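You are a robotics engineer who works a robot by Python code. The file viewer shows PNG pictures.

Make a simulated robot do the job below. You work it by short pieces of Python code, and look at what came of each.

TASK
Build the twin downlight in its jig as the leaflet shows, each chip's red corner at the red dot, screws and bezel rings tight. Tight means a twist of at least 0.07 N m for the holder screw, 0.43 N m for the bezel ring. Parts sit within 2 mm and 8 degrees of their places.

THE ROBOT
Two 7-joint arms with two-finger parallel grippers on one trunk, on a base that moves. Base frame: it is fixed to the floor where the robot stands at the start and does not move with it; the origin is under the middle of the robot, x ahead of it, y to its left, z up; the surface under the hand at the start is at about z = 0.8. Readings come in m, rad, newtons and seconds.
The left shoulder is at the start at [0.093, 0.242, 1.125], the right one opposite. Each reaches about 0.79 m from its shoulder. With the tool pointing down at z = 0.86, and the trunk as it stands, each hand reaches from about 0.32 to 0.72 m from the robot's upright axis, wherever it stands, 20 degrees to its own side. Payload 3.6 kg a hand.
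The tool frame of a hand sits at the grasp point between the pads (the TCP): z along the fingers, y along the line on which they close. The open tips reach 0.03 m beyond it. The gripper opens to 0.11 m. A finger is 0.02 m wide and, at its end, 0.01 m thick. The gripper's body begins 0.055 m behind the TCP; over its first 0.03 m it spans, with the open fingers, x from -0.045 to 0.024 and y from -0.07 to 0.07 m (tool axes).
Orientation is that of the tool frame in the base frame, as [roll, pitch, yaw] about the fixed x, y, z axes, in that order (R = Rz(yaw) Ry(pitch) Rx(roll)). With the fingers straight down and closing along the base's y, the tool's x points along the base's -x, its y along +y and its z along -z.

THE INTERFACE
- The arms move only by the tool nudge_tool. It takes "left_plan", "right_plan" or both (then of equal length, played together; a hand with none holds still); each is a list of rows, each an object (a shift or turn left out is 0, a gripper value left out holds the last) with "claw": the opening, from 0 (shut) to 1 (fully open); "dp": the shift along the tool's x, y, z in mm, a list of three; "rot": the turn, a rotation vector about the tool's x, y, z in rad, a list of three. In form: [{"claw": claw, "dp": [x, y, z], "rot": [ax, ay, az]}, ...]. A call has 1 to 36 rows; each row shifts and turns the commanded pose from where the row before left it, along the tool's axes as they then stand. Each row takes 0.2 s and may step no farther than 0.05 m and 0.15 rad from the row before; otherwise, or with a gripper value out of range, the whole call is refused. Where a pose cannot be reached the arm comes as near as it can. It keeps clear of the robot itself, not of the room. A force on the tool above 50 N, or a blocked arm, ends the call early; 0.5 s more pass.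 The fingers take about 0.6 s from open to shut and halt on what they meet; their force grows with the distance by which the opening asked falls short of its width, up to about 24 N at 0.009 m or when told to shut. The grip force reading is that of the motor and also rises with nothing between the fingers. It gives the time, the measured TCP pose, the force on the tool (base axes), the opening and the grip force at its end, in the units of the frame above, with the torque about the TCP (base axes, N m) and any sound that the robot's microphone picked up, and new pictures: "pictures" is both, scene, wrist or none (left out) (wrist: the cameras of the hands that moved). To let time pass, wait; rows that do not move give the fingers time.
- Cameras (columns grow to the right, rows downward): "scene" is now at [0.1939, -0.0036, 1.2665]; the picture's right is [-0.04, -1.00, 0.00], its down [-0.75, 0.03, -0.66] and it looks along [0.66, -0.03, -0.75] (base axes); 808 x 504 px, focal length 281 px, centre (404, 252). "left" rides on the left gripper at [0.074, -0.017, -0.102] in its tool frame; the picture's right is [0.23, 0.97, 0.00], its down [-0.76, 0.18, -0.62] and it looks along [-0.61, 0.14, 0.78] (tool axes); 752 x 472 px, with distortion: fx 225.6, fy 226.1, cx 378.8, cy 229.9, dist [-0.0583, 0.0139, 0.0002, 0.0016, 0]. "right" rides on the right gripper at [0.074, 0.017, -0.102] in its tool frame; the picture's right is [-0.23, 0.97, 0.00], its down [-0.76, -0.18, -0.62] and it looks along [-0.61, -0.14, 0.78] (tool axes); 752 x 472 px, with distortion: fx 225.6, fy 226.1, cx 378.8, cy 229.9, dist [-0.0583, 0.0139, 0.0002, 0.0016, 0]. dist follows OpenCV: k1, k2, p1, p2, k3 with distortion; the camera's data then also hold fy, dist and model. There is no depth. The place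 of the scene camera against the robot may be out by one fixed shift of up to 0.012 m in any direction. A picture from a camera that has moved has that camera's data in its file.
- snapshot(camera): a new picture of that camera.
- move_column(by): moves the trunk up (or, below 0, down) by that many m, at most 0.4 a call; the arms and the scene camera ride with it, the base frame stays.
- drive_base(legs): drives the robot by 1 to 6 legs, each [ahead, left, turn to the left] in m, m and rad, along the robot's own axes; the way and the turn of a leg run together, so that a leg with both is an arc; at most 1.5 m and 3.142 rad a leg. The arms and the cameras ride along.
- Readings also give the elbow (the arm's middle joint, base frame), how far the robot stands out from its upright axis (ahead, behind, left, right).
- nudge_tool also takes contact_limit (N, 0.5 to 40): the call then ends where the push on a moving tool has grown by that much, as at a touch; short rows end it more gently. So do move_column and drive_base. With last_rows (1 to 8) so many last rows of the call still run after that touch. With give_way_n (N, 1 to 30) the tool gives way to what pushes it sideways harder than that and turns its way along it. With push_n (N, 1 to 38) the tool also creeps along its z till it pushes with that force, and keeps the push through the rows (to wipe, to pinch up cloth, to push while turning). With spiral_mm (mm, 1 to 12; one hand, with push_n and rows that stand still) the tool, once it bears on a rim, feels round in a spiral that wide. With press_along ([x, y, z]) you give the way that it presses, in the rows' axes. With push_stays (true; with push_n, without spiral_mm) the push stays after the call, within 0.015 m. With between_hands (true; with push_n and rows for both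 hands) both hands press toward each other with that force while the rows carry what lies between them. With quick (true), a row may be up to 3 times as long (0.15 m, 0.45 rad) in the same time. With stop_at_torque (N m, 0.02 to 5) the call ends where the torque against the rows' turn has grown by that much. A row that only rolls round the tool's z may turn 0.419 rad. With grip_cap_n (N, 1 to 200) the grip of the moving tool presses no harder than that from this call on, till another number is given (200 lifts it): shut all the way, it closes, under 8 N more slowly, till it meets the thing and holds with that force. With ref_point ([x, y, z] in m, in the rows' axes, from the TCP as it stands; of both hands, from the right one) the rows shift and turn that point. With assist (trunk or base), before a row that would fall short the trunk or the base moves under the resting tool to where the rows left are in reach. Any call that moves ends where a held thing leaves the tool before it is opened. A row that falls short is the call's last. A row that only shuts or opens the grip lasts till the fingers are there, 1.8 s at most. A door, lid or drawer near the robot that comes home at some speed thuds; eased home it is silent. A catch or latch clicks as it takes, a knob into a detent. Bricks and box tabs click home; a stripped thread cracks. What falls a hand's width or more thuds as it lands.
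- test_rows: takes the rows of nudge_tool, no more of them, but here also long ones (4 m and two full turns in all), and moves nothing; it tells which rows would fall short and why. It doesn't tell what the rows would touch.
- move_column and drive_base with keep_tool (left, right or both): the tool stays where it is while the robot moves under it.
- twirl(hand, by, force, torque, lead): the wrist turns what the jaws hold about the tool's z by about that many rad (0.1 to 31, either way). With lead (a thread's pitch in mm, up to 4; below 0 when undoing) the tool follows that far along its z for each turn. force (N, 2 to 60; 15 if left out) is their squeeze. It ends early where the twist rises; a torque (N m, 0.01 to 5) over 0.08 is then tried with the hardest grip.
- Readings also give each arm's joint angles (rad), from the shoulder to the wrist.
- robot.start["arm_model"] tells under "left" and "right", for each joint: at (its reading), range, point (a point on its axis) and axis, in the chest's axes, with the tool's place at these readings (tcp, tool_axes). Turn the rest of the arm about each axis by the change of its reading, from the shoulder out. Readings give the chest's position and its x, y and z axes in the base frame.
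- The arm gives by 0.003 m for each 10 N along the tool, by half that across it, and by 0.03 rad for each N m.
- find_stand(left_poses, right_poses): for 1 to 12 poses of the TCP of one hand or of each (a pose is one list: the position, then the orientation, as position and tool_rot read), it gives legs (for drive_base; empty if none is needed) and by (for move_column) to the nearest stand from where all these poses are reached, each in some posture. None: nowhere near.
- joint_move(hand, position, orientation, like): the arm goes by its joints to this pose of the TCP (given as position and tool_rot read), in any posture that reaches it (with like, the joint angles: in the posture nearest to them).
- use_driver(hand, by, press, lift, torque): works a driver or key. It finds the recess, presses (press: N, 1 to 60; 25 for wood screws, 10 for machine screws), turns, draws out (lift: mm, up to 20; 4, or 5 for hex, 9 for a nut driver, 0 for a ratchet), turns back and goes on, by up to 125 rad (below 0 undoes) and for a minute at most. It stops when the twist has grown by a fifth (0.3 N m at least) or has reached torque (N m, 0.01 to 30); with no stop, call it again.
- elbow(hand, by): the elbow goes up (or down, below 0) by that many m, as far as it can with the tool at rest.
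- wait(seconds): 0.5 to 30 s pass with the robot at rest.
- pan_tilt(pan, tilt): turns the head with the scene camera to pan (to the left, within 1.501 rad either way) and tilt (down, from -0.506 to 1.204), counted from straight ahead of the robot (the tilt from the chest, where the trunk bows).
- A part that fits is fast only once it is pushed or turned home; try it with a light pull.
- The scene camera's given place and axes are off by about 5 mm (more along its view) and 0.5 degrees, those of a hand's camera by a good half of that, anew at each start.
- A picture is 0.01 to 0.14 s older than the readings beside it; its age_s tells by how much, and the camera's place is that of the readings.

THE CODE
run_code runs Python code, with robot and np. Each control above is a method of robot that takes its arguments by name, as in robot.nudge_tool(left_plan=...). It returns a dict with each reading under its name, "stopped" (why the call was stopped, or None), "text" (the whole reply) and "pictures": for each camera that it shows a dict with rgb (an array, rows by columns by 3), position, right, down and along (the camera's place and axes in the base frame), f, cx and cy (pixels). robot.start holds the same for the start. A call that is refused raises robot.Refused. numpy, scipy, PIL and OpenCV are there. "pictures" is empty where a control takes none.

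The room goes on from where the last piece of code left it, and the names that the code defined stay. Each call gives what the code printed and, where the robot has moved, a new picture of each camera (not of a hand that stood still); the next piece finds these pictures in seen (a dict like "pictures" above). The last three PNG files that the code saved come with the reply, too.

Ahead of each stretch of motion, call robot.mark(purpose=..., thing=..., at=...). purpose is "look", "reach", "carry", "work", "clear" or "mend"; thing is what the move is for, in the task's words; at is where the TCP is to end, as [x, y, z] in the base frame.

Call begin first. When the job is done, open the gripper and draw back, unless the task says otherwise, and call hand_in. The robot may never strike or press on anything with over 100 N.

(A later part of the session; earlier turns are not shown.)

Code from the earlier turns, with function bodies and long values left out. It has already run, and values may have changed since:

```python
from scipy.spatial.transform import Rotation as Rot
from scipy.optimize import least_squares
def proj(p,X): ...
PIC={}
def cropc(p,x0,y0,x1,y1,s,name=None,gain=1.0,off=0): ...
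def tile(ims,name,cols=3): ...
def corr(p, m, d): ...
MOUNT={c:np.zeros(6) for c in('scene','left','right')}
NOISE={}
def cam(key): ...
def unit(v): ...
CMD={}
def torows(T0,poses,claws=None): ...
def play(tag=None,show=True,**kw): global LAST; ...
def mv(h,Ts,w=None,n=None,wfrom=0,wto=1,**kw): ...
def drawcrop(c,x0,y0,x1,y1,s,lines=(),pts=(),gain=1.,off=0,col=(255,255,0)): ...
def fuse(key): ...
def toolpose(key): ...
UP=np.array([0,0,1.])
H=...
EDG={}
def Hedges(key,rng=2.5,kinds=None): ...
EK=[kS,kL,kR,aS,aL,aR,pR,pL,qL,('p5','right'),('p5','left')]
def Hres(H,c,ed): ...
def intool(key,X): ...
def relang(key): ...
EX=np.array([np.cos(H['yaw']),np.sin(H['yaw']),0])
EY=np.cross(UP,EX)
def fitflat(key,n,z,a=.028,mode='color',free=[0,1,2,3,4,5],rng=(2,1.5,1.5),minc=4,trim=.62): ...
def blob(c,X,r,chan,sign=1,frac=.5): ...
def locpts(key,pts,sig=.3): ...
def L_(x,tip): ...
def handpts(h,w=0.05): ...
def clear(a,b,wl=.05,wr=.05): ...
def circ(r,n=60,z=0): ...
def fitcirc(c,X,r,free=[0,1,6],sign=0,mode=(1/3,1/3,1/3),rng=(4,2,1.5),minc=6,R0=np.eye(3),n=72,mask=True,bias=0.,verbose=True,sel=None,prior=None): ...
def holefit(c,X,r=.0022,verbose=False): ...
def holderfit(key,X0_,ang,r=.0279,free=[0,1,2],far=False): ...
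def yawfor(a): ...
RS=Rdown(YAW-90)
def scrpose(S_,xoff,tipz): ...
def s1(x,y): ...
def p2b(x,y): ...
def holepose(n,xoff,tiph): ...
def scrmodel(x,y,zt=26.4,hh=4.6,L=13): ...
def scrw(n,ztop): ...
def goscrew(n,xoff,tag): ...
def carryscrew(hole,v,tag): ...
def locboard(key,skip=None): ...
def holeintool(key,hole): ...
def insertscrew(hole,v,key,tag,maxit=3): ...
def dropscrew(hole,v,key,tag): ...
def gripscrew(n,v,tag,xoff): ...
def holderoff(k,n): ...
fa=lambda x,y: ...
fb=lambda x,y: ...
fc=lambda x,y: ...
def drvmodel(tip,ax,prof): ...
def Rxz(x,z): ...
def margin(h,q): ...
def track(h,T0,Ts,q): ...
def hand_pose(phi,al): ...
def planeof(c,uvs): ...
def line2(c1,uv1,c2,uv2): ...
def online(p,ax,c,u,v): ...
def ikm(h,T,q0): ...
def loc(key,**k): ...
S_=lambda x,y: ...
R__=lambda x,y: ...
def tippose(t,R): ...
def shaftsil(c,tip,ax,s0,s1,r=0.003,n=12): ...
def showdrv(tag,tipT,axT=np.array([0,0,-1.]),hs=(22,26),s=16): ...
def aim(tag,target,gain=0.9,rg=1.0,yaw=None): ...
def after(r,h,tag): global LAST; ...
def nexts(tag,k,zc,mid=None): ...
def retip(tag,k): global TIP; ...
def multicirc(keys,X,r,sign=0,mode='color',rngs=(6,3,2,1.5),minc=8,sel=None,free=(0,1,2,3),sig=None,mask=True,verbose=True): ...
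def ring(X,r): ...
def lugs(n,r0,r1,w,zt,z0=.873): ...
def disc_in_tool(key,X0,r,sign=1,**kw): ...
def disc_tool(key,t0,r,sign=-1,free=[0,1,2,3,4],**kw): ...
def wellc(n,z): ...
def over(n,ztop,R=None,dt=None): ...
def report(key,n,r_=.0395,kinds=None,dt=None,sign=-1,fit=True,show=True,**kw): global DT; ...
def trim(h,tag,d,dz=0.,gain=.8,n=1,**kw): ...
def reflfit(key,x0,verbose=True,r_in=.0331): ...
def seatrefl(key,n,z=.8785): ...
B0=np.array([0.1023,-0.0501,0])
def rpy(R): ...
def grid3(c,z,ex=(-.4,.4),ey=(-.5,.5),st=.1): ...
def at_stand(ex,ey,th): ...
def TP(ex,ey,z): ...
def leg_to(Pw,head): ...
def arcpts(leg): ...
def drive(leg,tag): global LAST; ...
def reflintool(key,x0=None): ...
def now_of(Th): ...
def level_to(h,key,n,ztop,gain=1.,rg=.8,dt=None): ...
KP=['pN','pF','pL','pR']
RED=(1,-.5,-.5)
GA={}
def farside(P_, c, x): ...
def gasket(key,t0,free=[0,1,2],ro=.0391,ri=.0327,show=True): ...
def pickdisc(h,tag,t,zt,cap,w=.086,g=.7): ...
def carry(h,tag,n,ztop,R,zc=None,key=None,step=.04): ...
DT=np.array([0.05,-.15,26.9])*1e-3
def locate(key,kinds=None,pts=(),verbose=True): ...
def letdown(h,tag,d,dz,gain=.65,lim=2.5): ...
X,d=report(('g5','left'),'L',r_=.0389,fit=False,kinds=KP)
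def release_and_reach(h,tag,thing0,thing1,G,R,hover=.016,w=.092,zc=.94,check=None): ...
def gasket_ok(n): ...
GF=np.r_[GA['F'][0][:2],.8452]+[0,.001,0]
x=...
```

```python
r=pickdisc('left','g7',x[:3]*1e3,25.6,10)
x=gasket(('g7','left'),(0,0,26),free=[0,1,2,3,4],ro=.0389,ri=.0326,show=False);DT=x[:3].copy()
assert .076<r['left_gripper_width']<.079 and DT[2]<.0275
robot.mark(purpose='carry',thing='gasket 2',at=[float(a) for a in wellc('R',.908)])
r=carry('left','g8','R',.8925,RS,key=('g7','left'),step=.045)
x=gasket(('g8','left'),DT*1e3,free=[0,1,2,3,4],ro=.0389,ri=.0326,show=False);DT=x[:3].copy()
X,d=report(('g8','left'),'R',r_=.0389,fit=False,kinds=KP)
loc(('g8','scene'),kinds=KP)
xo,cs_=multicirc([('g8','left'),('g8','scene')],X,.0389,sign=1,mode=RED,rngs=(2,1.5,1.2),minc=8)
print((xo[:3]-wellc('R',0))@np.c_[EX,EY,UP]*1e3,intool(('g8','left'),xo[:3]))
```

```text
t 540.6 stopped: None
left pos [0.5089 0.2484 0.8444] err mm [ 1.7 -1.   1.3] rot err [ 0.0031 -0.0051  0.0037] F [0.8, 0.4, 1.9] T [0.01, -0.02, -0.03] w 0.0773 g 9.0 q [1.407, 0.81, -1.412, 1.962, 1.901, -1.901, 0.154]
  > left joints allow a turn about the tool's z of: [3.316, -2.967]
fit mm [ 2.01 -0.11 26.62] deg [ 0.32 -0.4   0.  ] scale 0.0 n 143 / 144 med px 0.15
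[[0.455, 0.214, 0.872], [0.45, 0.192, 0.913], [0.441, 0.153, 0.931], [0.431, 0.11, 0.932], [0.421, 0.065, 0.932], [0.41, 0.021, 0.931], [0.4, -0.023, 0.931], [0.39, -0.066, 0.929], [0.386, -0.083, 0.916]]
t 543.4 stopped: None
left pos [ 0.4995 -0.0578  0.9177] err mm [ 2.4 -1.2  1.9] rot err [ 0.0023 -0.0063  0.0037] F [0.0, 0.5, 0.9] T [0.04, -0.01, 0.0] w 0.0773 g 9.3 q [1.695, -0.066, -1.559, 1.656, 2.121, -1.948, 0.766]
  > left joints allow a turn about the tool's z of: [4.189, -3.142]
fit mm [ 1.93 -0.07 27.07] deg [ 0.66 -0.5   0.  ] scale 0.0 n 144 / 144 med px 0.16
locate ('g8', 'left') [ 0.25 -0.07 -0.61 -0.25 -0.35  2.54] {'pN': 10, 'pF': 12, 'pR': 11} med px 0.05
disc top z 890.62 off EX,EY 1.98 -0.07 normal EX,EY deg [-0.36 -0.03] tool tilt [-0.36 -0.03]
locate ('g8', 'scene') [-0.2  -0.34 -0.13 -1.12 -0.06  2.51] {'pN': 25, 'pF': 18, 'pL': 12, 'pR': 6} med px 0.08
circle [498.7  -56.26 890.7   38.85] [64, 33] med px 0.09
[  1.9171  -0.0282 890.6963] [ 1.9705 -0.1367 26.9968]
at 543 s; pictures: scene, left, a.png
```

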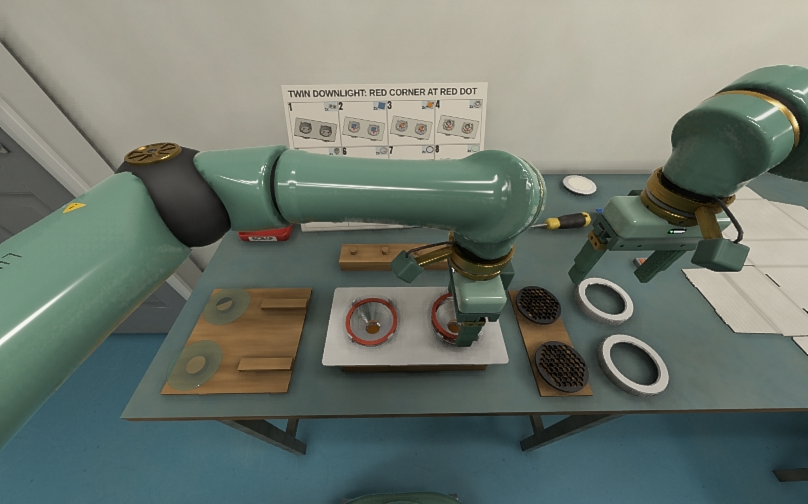

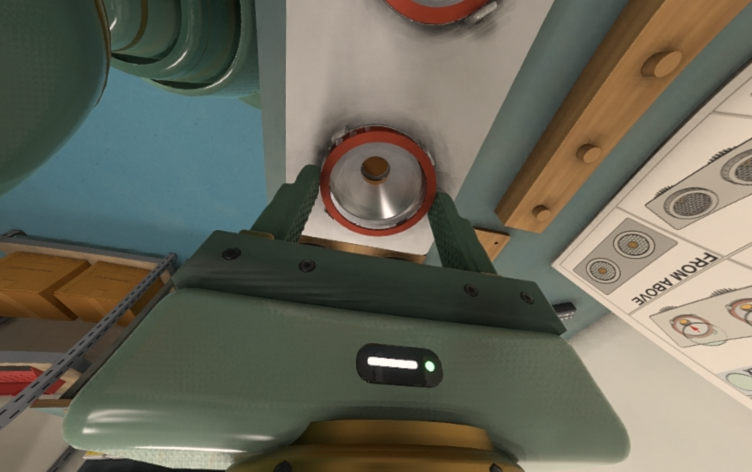

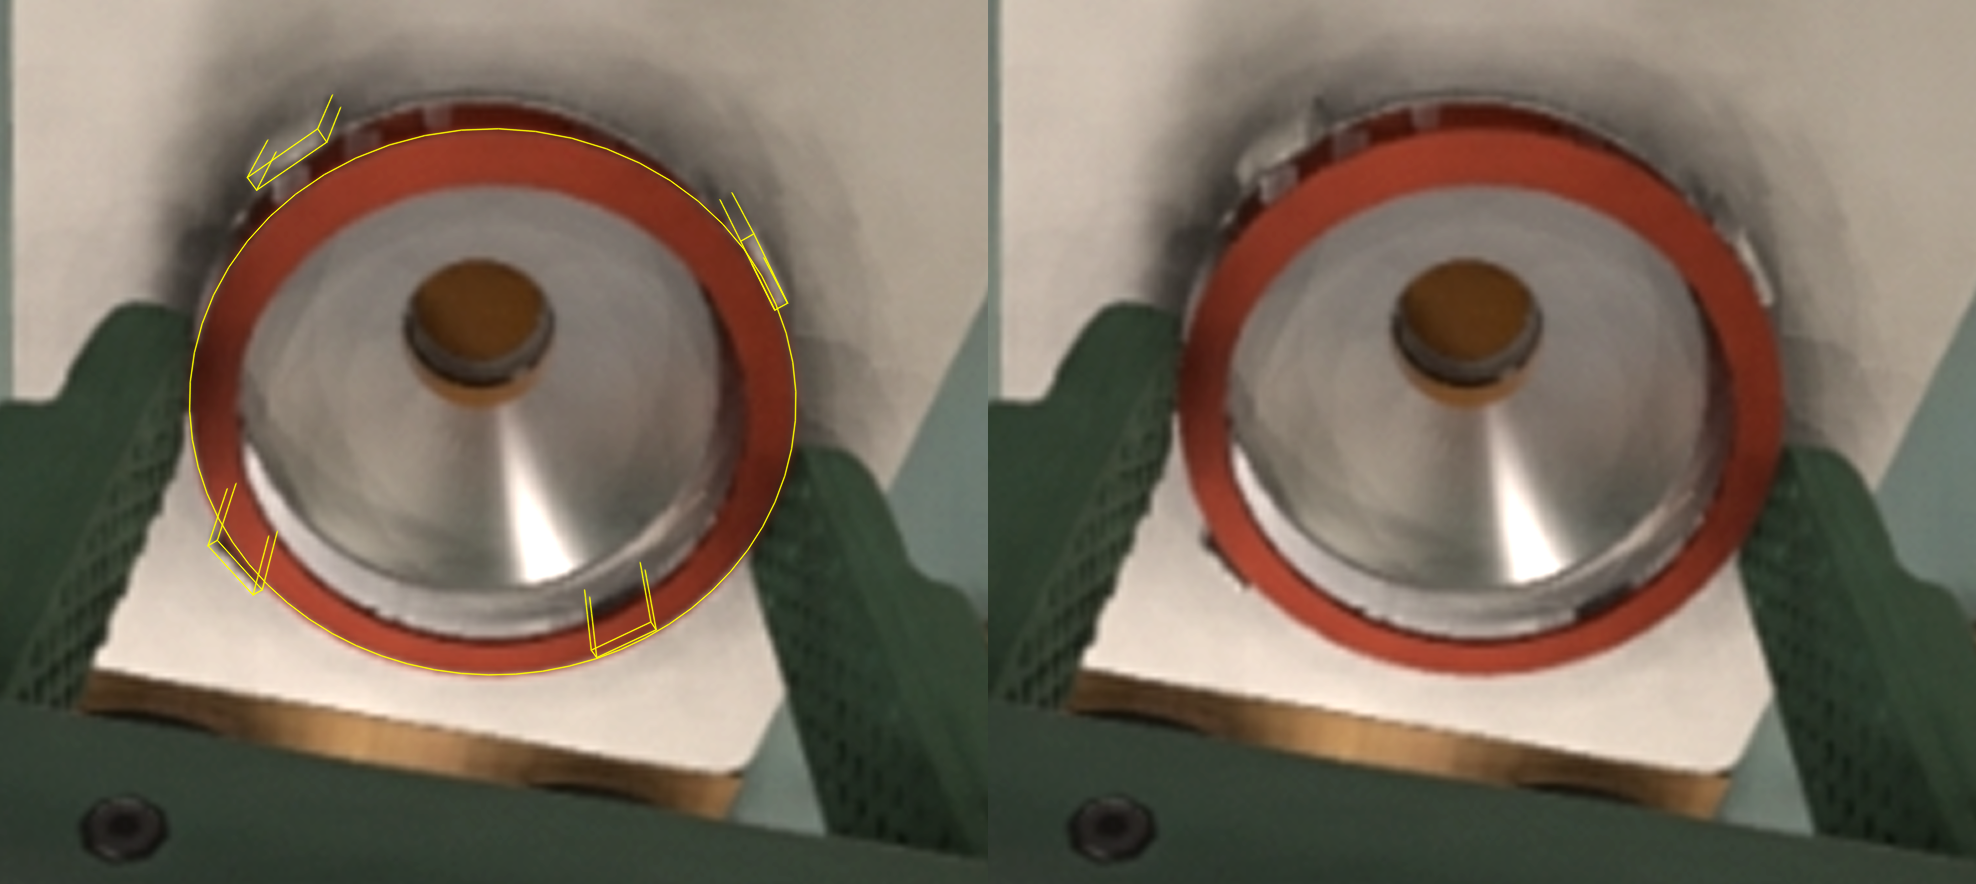

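```python
r=trim('left','g9',d,0.0003,gain=.8)
X,d=report(('g9','left'),'R',r_=.0389,fit=False,kinds=KP,show=False)
if np.linalg.norm(d)<.00095:
    r=letdown('left','g10',d,X[2]-.8812,gain=.6)
    x=gasket(('g10','left'),DT*1e3,free=[0,1,2,3,4],ro=.0389,ri=.0326,show=False)
    X,d=report(('g10','left'),'R',r_=.0389,fit=False,kinds=KP)
```

```text
t 543.8 stopped: None
left pos [ 0.4989 -0.0573  0.9173] err mm [ 3.4 -0.4  1.2] rot err [ 0.0003 -0.0067  0.0047] F [-0.3, 0.1, -0.2] T [0.0, -0.01, 0.0] w 0.0773 g 8.9 q [1.696, -0.065, -1.559, 1.662, 2.122, -1.948, 0.77]
  > left joints allow a turn about the tool's z of: [4.189, -3.142]
locate ('g9', 'left') [ 0.23 -0.54  0.34 -0.48 -0.29  1.55] {'pN': 10, 'pF': 12, 'pR': 11} med px 0.08
disc top z 891.22 off EX,EY 2.1 0.53 normal EX,EY deg [-0.36  0.06] tool tilt [-0.36  0.06]
at 544 s; pictures: scene
```

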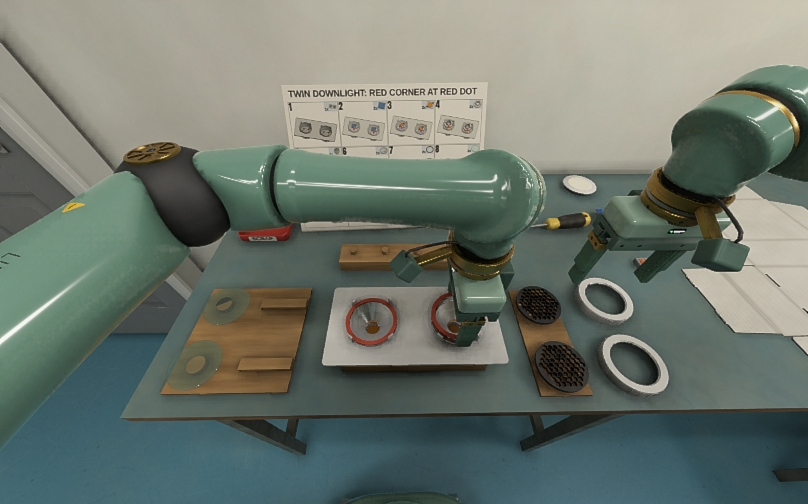

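```python
import inspect
robot.mark(purpose='carry',thing='gasket 2',at=[float(a) for a in CMD['left'][0]-[0.002,0.001,0.011]])
r=trim('left','g10',d,dz=-.0008,gain=.5)
X,d=report(('g10','left'),'R',r_=.0389,fit=False,kinds=KP)
```

```text
t 544.5 stopped: None
left pos [ 0.497  -0.0575  0.9189] err mm [ 2.5 -0.2  3.6] rot err [ 0.0011 -0.0055  0.0047] F [-0.5, -0.1, 0.4] T [0.02, -0.02, 0.0] w 0.0773 g 9.0 q [1.696, -0.065, -1.56, 1.667, 2.121, -1.944, 0.773]
  > left joints allow a turn about the tool's z of: [4.189, -3.142]
locate ('g10', 'left') [ 0.8   0.13 -1.04 -0.29 -0.33  1.5 ] {'pN': 9, 'pF': 13, 'pR': 11} med px 0.09
disc top z 891.04 off EX,EY 0.33 0.82 normal EX,EY deg [-0.32  0.01] tool tilt [-0.32  0.01]
at 544 s; pictures: scene, a.png
```

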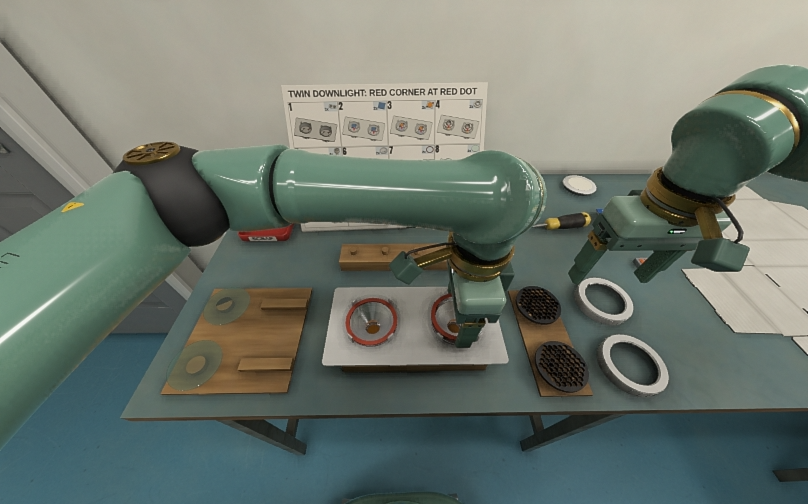

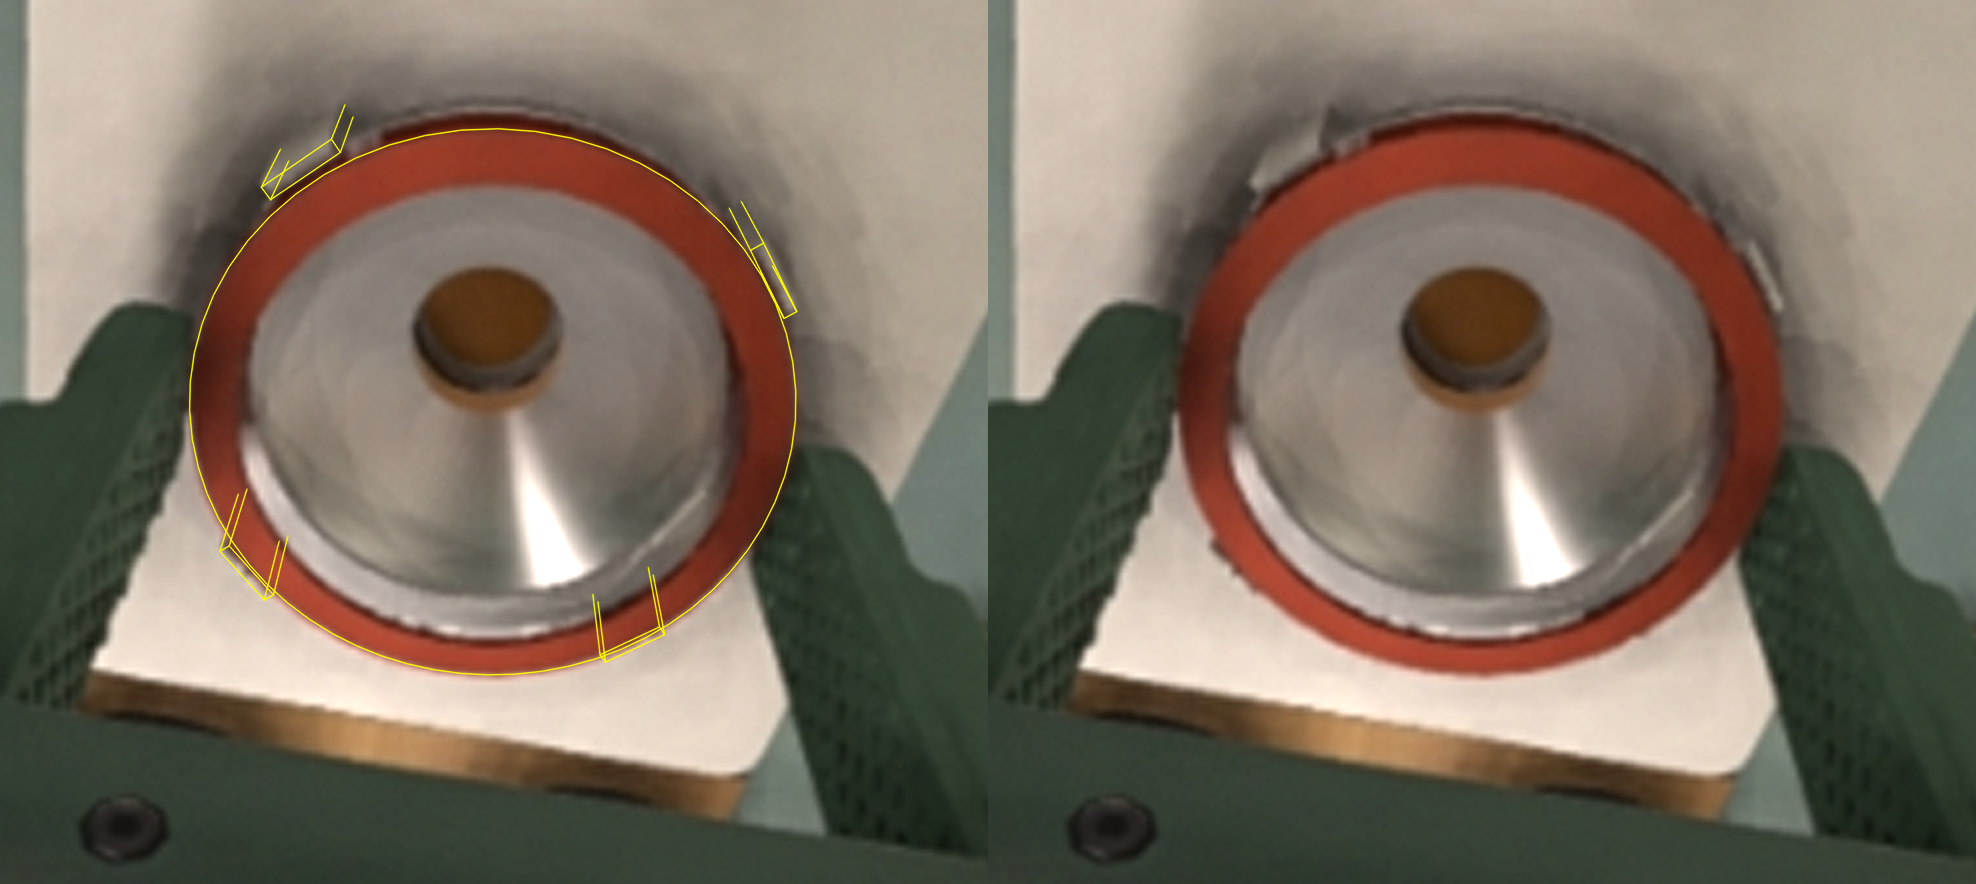

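```python
r=letdown('left','g11',d,X[2]-.8812)
X,d=report(('g11','left'),'R',r_=.0389,fit=False,kinds=KP)
x=gasket(('g11','left'),DT*1e3,free=[0,1,2,3,4],ro=.0389,ri=.0326,show=False);print(np.round(x[:3]*1e3,2),np.round(np.degrees(x[3:6]),2))
```

```text
t 546.2 stopped: stopped in row 5 (left hand): the force on the tool changed by as much as was asked; the commanded pose now lies on the row's line, as far along as the tool got
left pos [ 0.497  -0.0588  0.9088] err mm [ 2.6 -0.9  3.4] rot err [ 0.0011 -0.0055  0.0047] F [-0.6, -0.3, -1.1] T [-0.04, 0.0, -0.01] w 0.0773 g 8.8 q [1.677, -0.065, -1.571, 1.66, 2.096, -1.934, 0.764]
  > left joints allow a turn about the tool's z of: [4.189, -2.967]
  > stopped in row 5 (left hand): the force on the tool changed by as much as was asked; the commanded pose now lies on the row's line, as far along as the tool got
!! CMD resynced
locate ('g11', 'left') [ 1.02  0.23 -0.51  0.38 -0.55  1.45] {'pN': 9, 'pF': 12, 'pR': 10} med px 0.06
disc top z 881.87 off EX,EY 0.45 0.39 normal EX,EY deg [-0.29  0.01] tool tilt [-0.29  0.01]
fit mm [ 1.95 -0.1  26.9 ] deg [0.4  1.59 0.  ] scale 0.0 n 144 / 144 med px 0.14
[ 1.95 -0.1  26.9 ] [0.4  1.59 0.  ]
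at 546 s; pictures: scene, left, a.png
```

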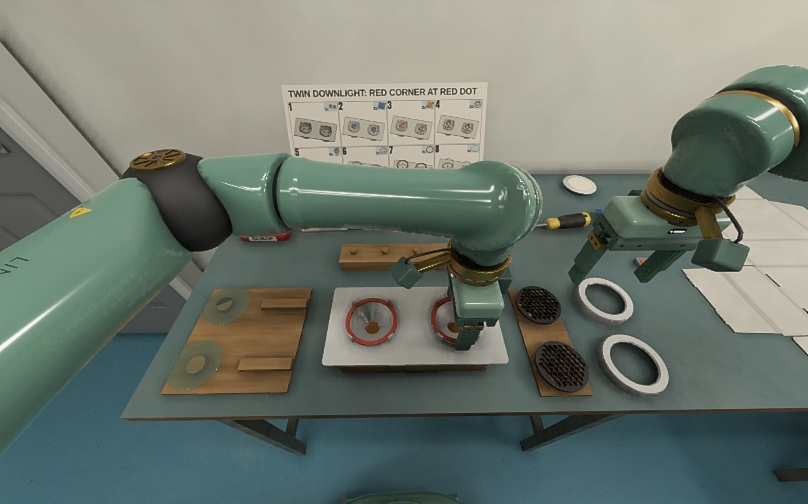

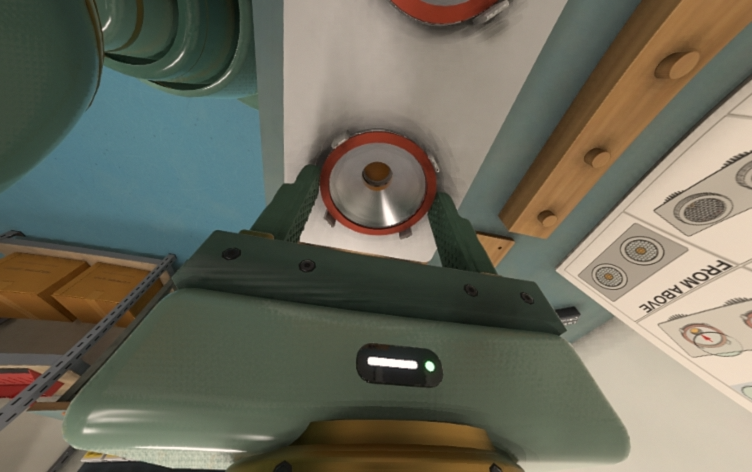

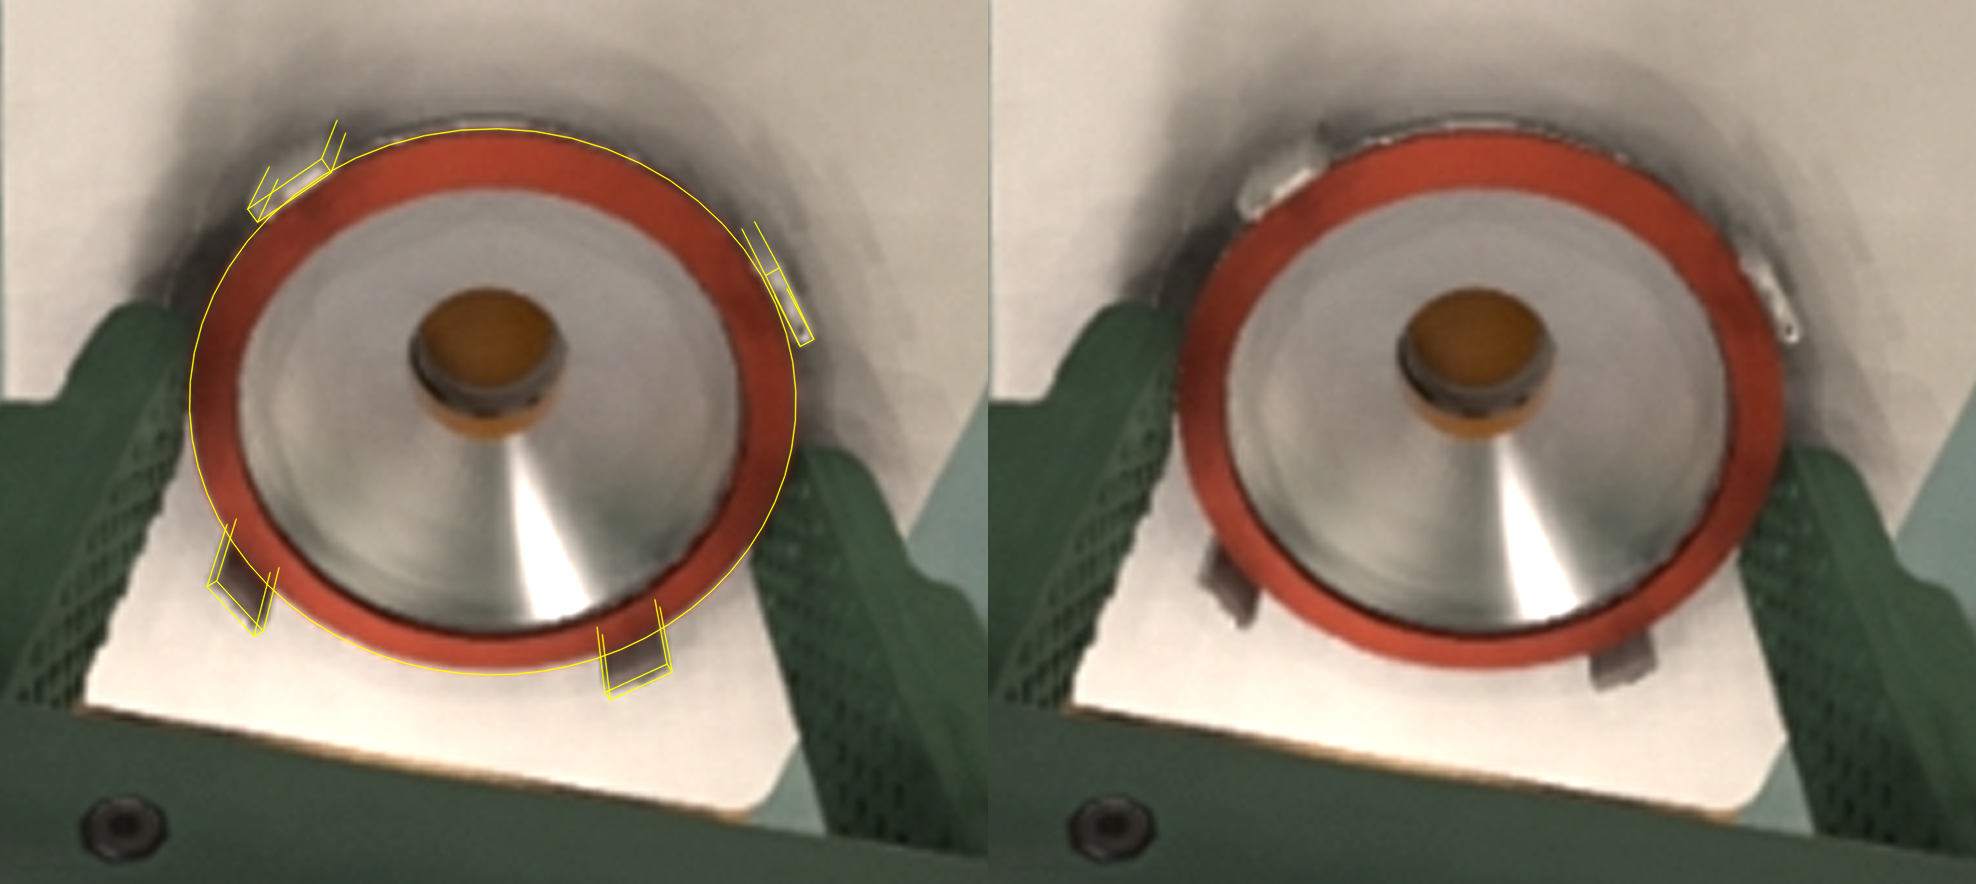

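```python
GL={'N':np.array([0.378,0.335,0.818]),'F':np.array([0.4845,0.356,0.818])}
ims=[]
for key in [('g1','left'),('g6','left'),('b6','left'),('g11','scene')]:
    c=cam(key)
    for n in 'NF':
        uv=proj(c,ring(GL[n],.0393));lo=uv.min(0);hi=uv.max(0);m=(lo+hi)/2;s=max(hi-lo)*.7
        print(key,n,np.round(m),np.round(s))
        try: ims.append(drawcrop(c,int(m[0]-s),int(m[1]-s),int(m[0]+s),int(m[1]+s),240/s,lines=[ring(GL[n],.0393)],gain=1.3))
        except Exception as e: print(e)
tile(ims,'a.png',4)
```

```text
('g1', 'left') N [434. -71.] 209.0
('g1', 'left') F [649.  17.] 156.0
('g6', 'left') N [  28. -409.] 606.0
('g6', 'left') F [428. -61.] 193.0
('b6', 'left') N [346.  25.] 68.0
('b6', 'left') F [442.  56.] 60.0
('g11', 'scene') N [194. 366.] 39.0
('g11', 'scene') F [223. 305.] 33.0
at 546 s; pictures: a.png
```

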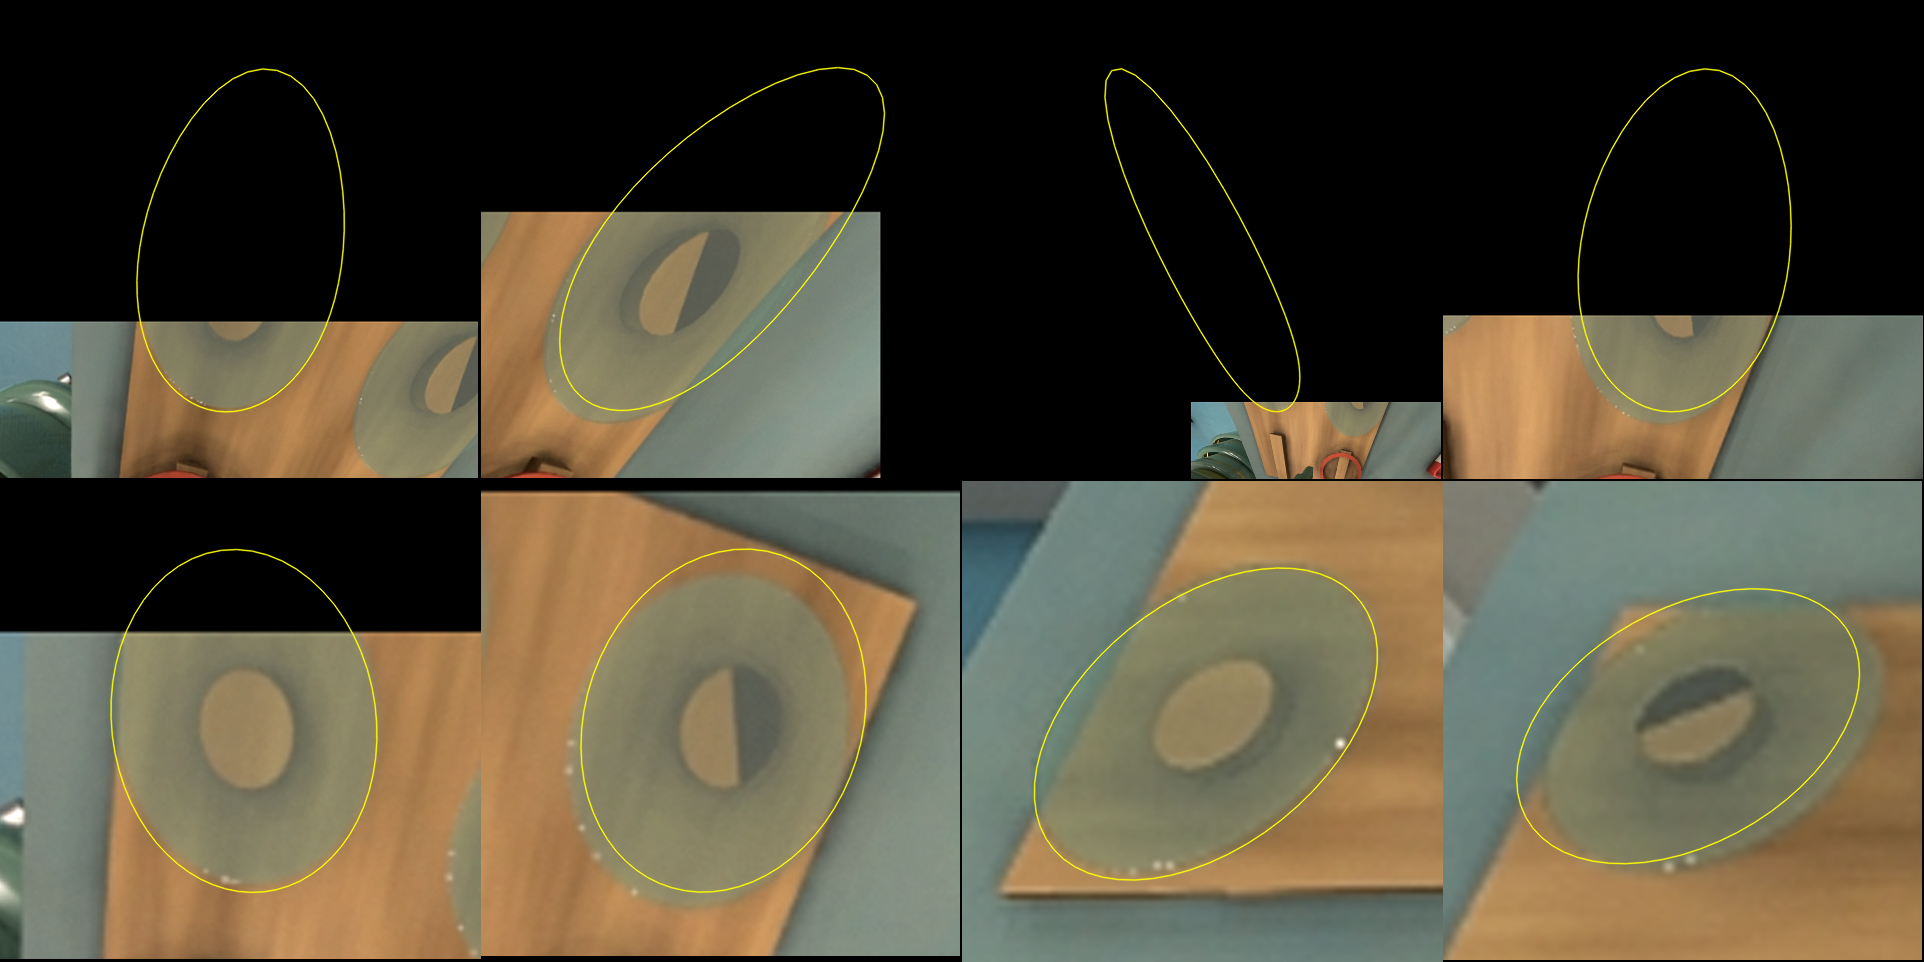

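```python
print(RED)
GL['F']=GL['F']+np.array([0.0,-0.005,0])
res={}
for n,keys in (('N',[('g1','left'),('b6','left'),('g11','scene')]),('F',[('g1','left'),('g6','left'),('b6','left'),('g11','scene')])):
    x,cs=multicirc(keys,GL[n],.0393,sign=-1,mode=RED,rngs=(8,4,2,1.5),minc=4,mask=False,free=(0,1,2))
    x2,cs=multicirc(keys,x[:3],.0393,sign=-1,mode=RED,rngs=(2,1.5),minc=4,mask=False)
    res[n]=(x,cs,keys)
ims=[]
for n in 'NF':
    x,cs,keys=res[n]
    for c in cs:
        uv=proj(c,ring(x[:3],.0393));lo=uv.min(0);hi=uv.max(0);m=(lo+hi)/2;s=max(hi-lo)*.6
        ims.append(drawcrop(c,int(m[0]-s),int(m[1]-s),int(m[0]+s),int(m[1]+s),240/s,lines=[ring(x[:3],.0393)],gain=1.3))
tile(ims,'a.png',4)
```

```text
(1, -0.5, -0.5)
circle [378.22 336.84 816.94  39.3 ] [31, 39, 55] med px 0.09
circle [378.17 336.37 818.26  39.11] [31, 39, 55] med px 0.09
circle [483.15 349.95 817.1   39.3 ] [32, 34, 67, 48] med px 0.12
circle [482.76 349.52 818.41  39.07] [32, 34, 67, 48] med px 0.11
at 546 s; pictures: a.png
```

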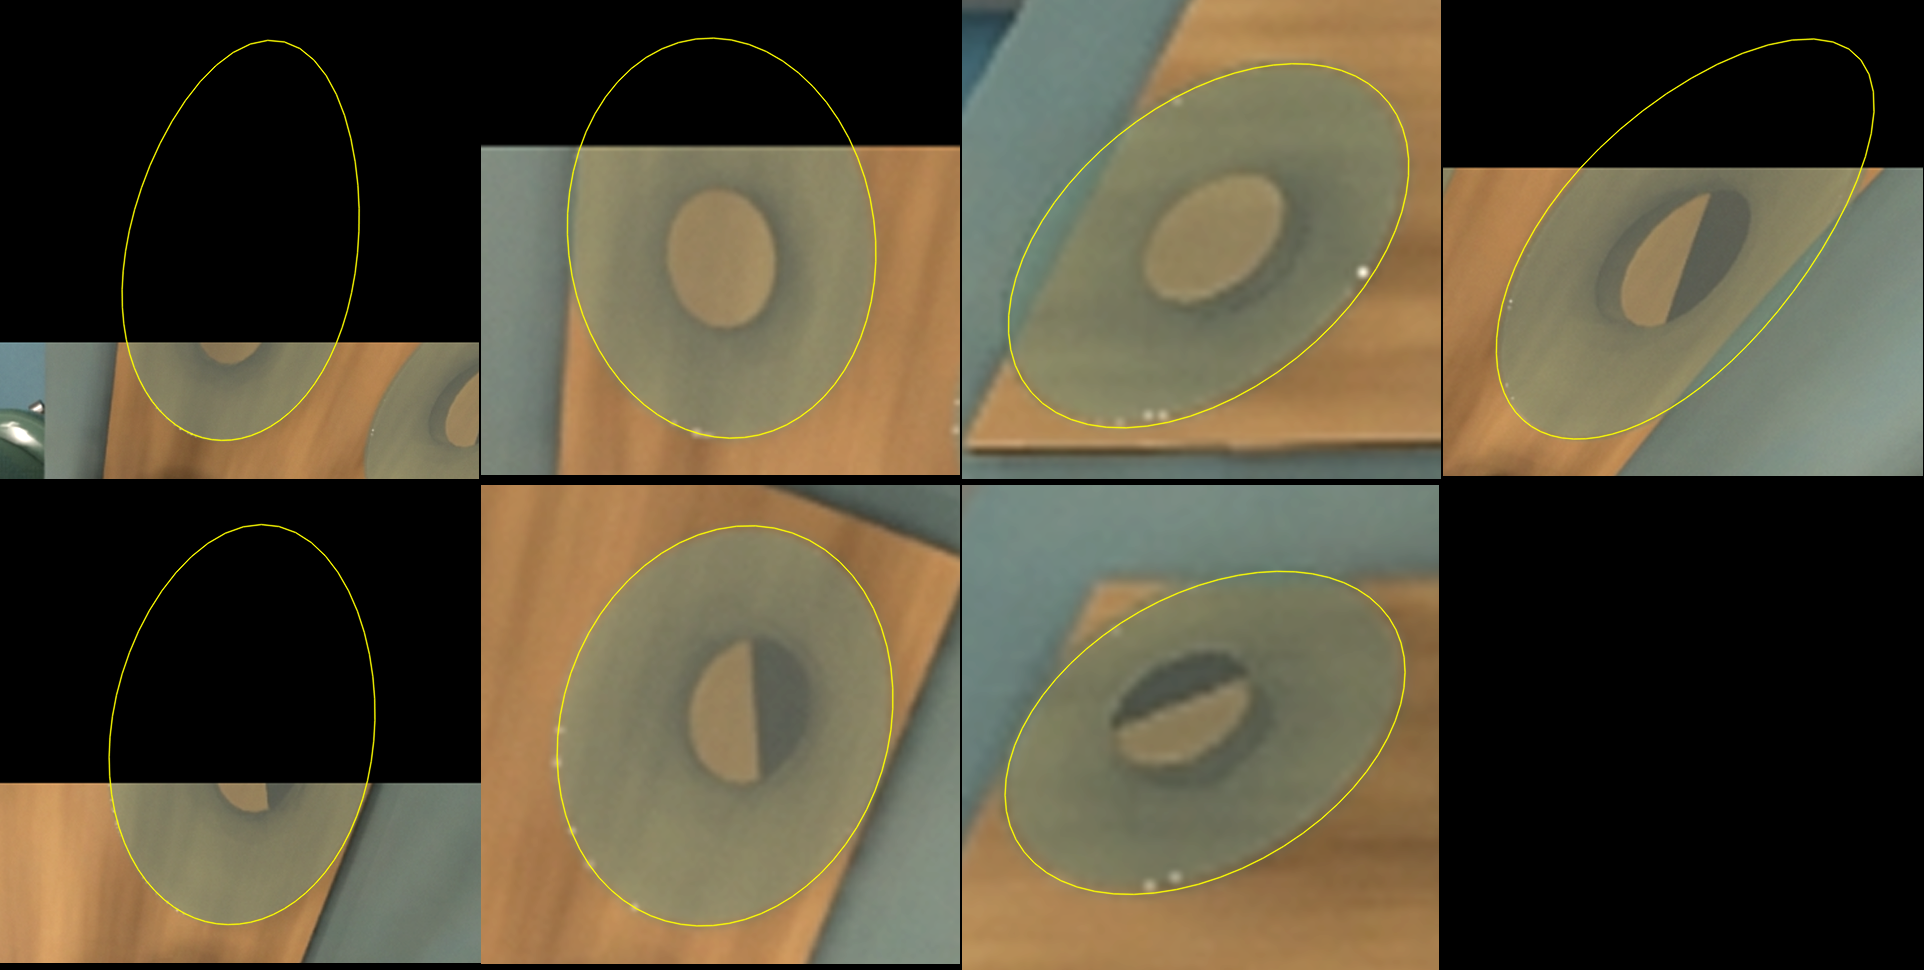

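```python
GL={'N':np.array([.3782,.3364,.8193]),'F':np.array([.4828,.3495,.8193])}
G=GL['N']+[0,0,.0265]
p0,R0=CMD['left'];u=unit((G-p0)*[1,1,0]);Hh=G+[0,0,.016];zc=.94
Ts=[(p0+[0,0,.018],R0),(np.r_[(p0+u*.025)[:2],zc],RS),(np.r_[(Hh-u*.06)[:2],zc-.006],RS),(Hh+[0,0,.028]-u*.012,RS),(Hh,RS),(G,RS)]
poses,cl=mv('left',Ts,step=.042)
print(np.round([(p-B0)@np.c_[EX,EY,UP] for p,R_ in poses],3).tolist())
print(robot.test_rows(left_plan=torows(CMD['left'],poses,None))['text'])
```

```text
[[0.385, -0.082, 0.932], [0.381, -0.042, 0.94], [0.377, -0.002, 0.94], [0.373, 0.039, 0.94], [0.369, 0.081, 0.939], [0.365, 0.124, 0.939], [0.361, 0.165, 0.938], [0.357, 0.205, 0.937], [0.354, 0.242, 0.935], [0.351, 0.276, 0.931], [0.348, 0.306, 0.901], [0.346, 0.325, 0.866], [0.346, 0.326, 0.846]]
every row is in reach
at 546 s; pictures: scene
```

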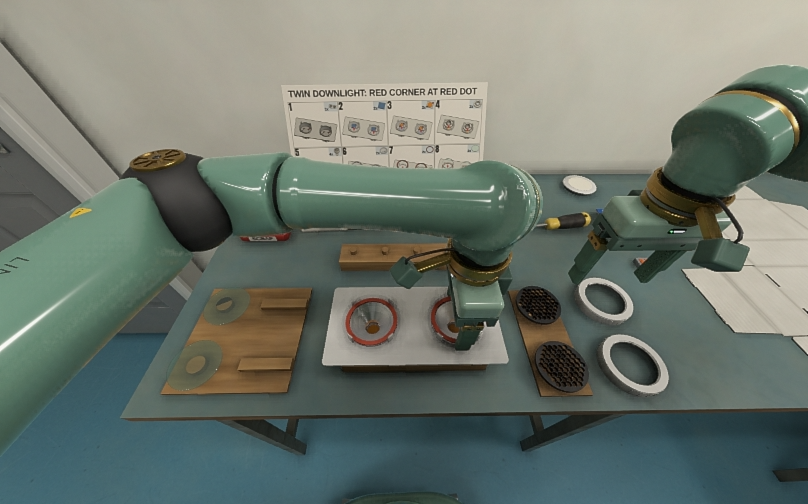

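```python
r=release_and_reach('left','l1','gasket 2','glass 1',G,RS,check=gasket_ok('R'))
key=('l1','left')
if key in PIC:
    t0=intool(key,GL['N']);print(t0)
    x,W_,e,c=disc_tool(key,t0,.0391,sign=-1,mode=RED,rng=(8,4,2,1.5),minc=4,free=[0,1,2])
    u,v=np.round(proj(c,x[:3])[0]).astype(int)
    tile([drawcrop(c,u-95,v-85,u+95,v+85,5.2,lines=[W_],gain=1.2),cropc(c,u-95,v-85,u+95,v+85,5.2,gain=1.2)],'a.png',2)
```

```text
locate ('l1o', 'left') [0.18 0.5  0.01 0.4  0.25 2.06] {'pN': 8, 'pF': 13, 'pR': 11} med px 0.05
fit mm [ 0.99 -0.15 27.92] deg [ 0.17 -0.09  0.  ] scale 0.0 n 142 / 144 med px 0.17
seated: off [  0.08   0.56 880.5 ] tilt [-0.13  0.11]
[[0.385, -0.081, 0.933], [0.381, -0.038, 0.94], [0.377, 0.003, 0.94], [0.373, 0.047, 0.94], [0.368, 0.092, 0.939], [0.364, 0.136, 0.938], [0.36, 0.18, 0.937], [0.356, 0.22, 0.936], [0.352, 0.258, 0.934], [0.349, 0.292, 0.918], [0.346, 0.318, 0.882], [0.346, 0.326, 0.862]]
t 549.8 stopped: None
left pos [0.3764 0.3383 0.8607] err mm [-1.8  1.9 -1.1] rot err [ 0.0027 -0.0082  0.0037] F [-0.2, 0.3, -0.2] T [0.0, 0.02, 0.01] w 0.0925 g 0.1 q [1.37, 1.374, -1.442, 2.372, 1.847, -1.728, -0.049]
  > left joints allow a turn about the tool's z of: [2.967, -2.967]
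[-2.4943  3.2469 41.9606]
circle mm [ 6.2   3.08 23.49] r 39.1 tilt [0. 0.] n 11 med px 0.44
at 550 s; pictures: scene, left, a.png
```

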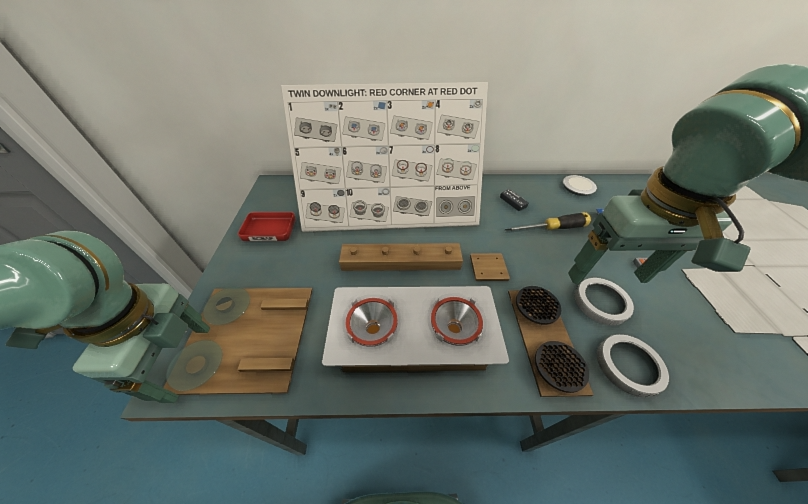

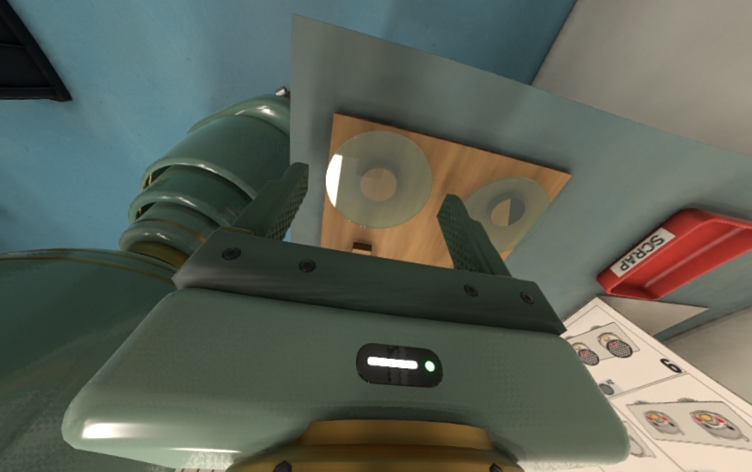

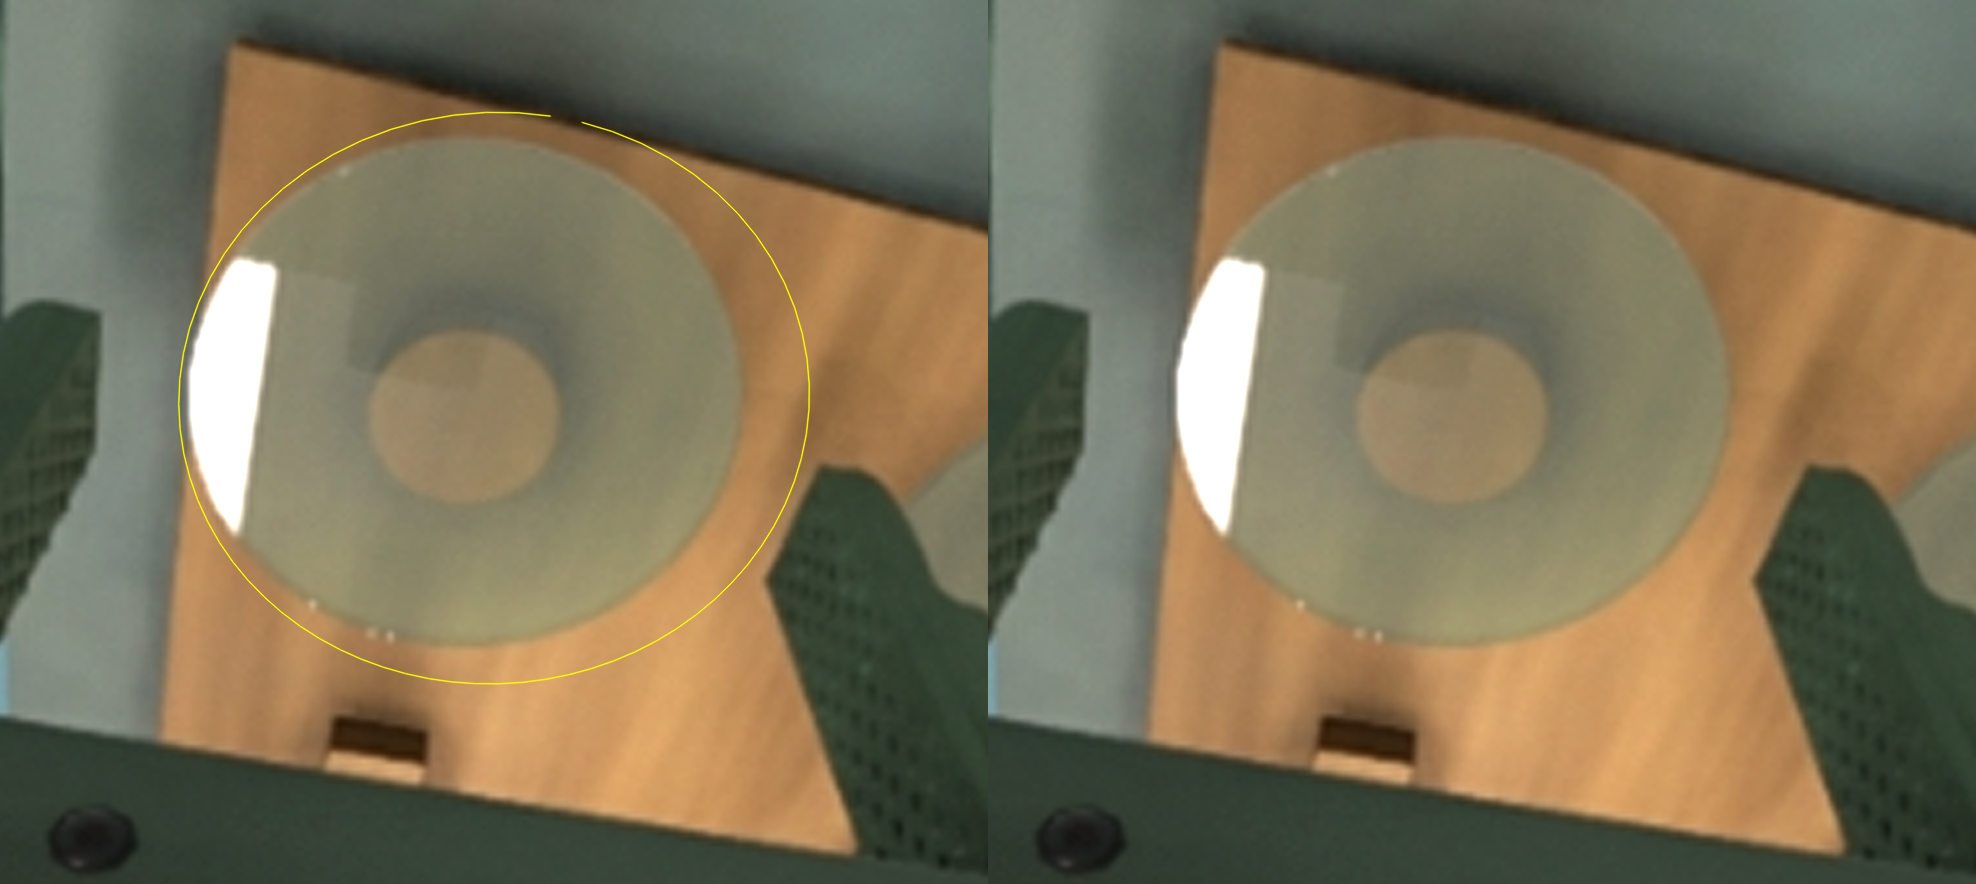

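```python
x,W_,e,c=disc_tool(key,t0,.0391,sign=-1,mode=RED,rng=(8,4,2,1.5),minc=4,free=[0,1,2],mask=False)
keys=[('g1','left'),('b6','left'),('g11','scene'),('l1','left')]
xm,cs=multicirc(keys,GL['N'],.0393,sign=-1,mode=RED,rngs=(4,2,1.5),minc=4,mask=False)
xp,cp=multicirc(keys,GL['N']-[0,0,.002],.014,sign=1,mode=RED,rngs=(6,4,2,1.5),minc=4,mask=False)
print(intool(key,xm[:3]),intool(key,xp[:3]))
u,v=np.round(proj(c,x[:3])[0]).astype(int)
tile([drawcrop(c,u-65,v-60,u+65,v+60,7.5,lines=[W_],gain=1.2),cropc(c,u-65,v-60,u+65,v+60,7.5,gain=1.8,off=50)],'a.png',2)
```

```text
circle mm [ 6.2   3.08 23.49] r 39.1 tilt [0. 0.] n 11 med px 0.44
circle [377.91 337.   817.48  39.21] [31, 39, 55, 70] med px 0.13
circle [378.04 336.47 817.14  13.76] [19, 72, 72, 72] med px 0.11
[-1.7356  1.9535 43.5058] [-2.2792  1.9817 43.8469]
at 550 s; pictures: a.png
```

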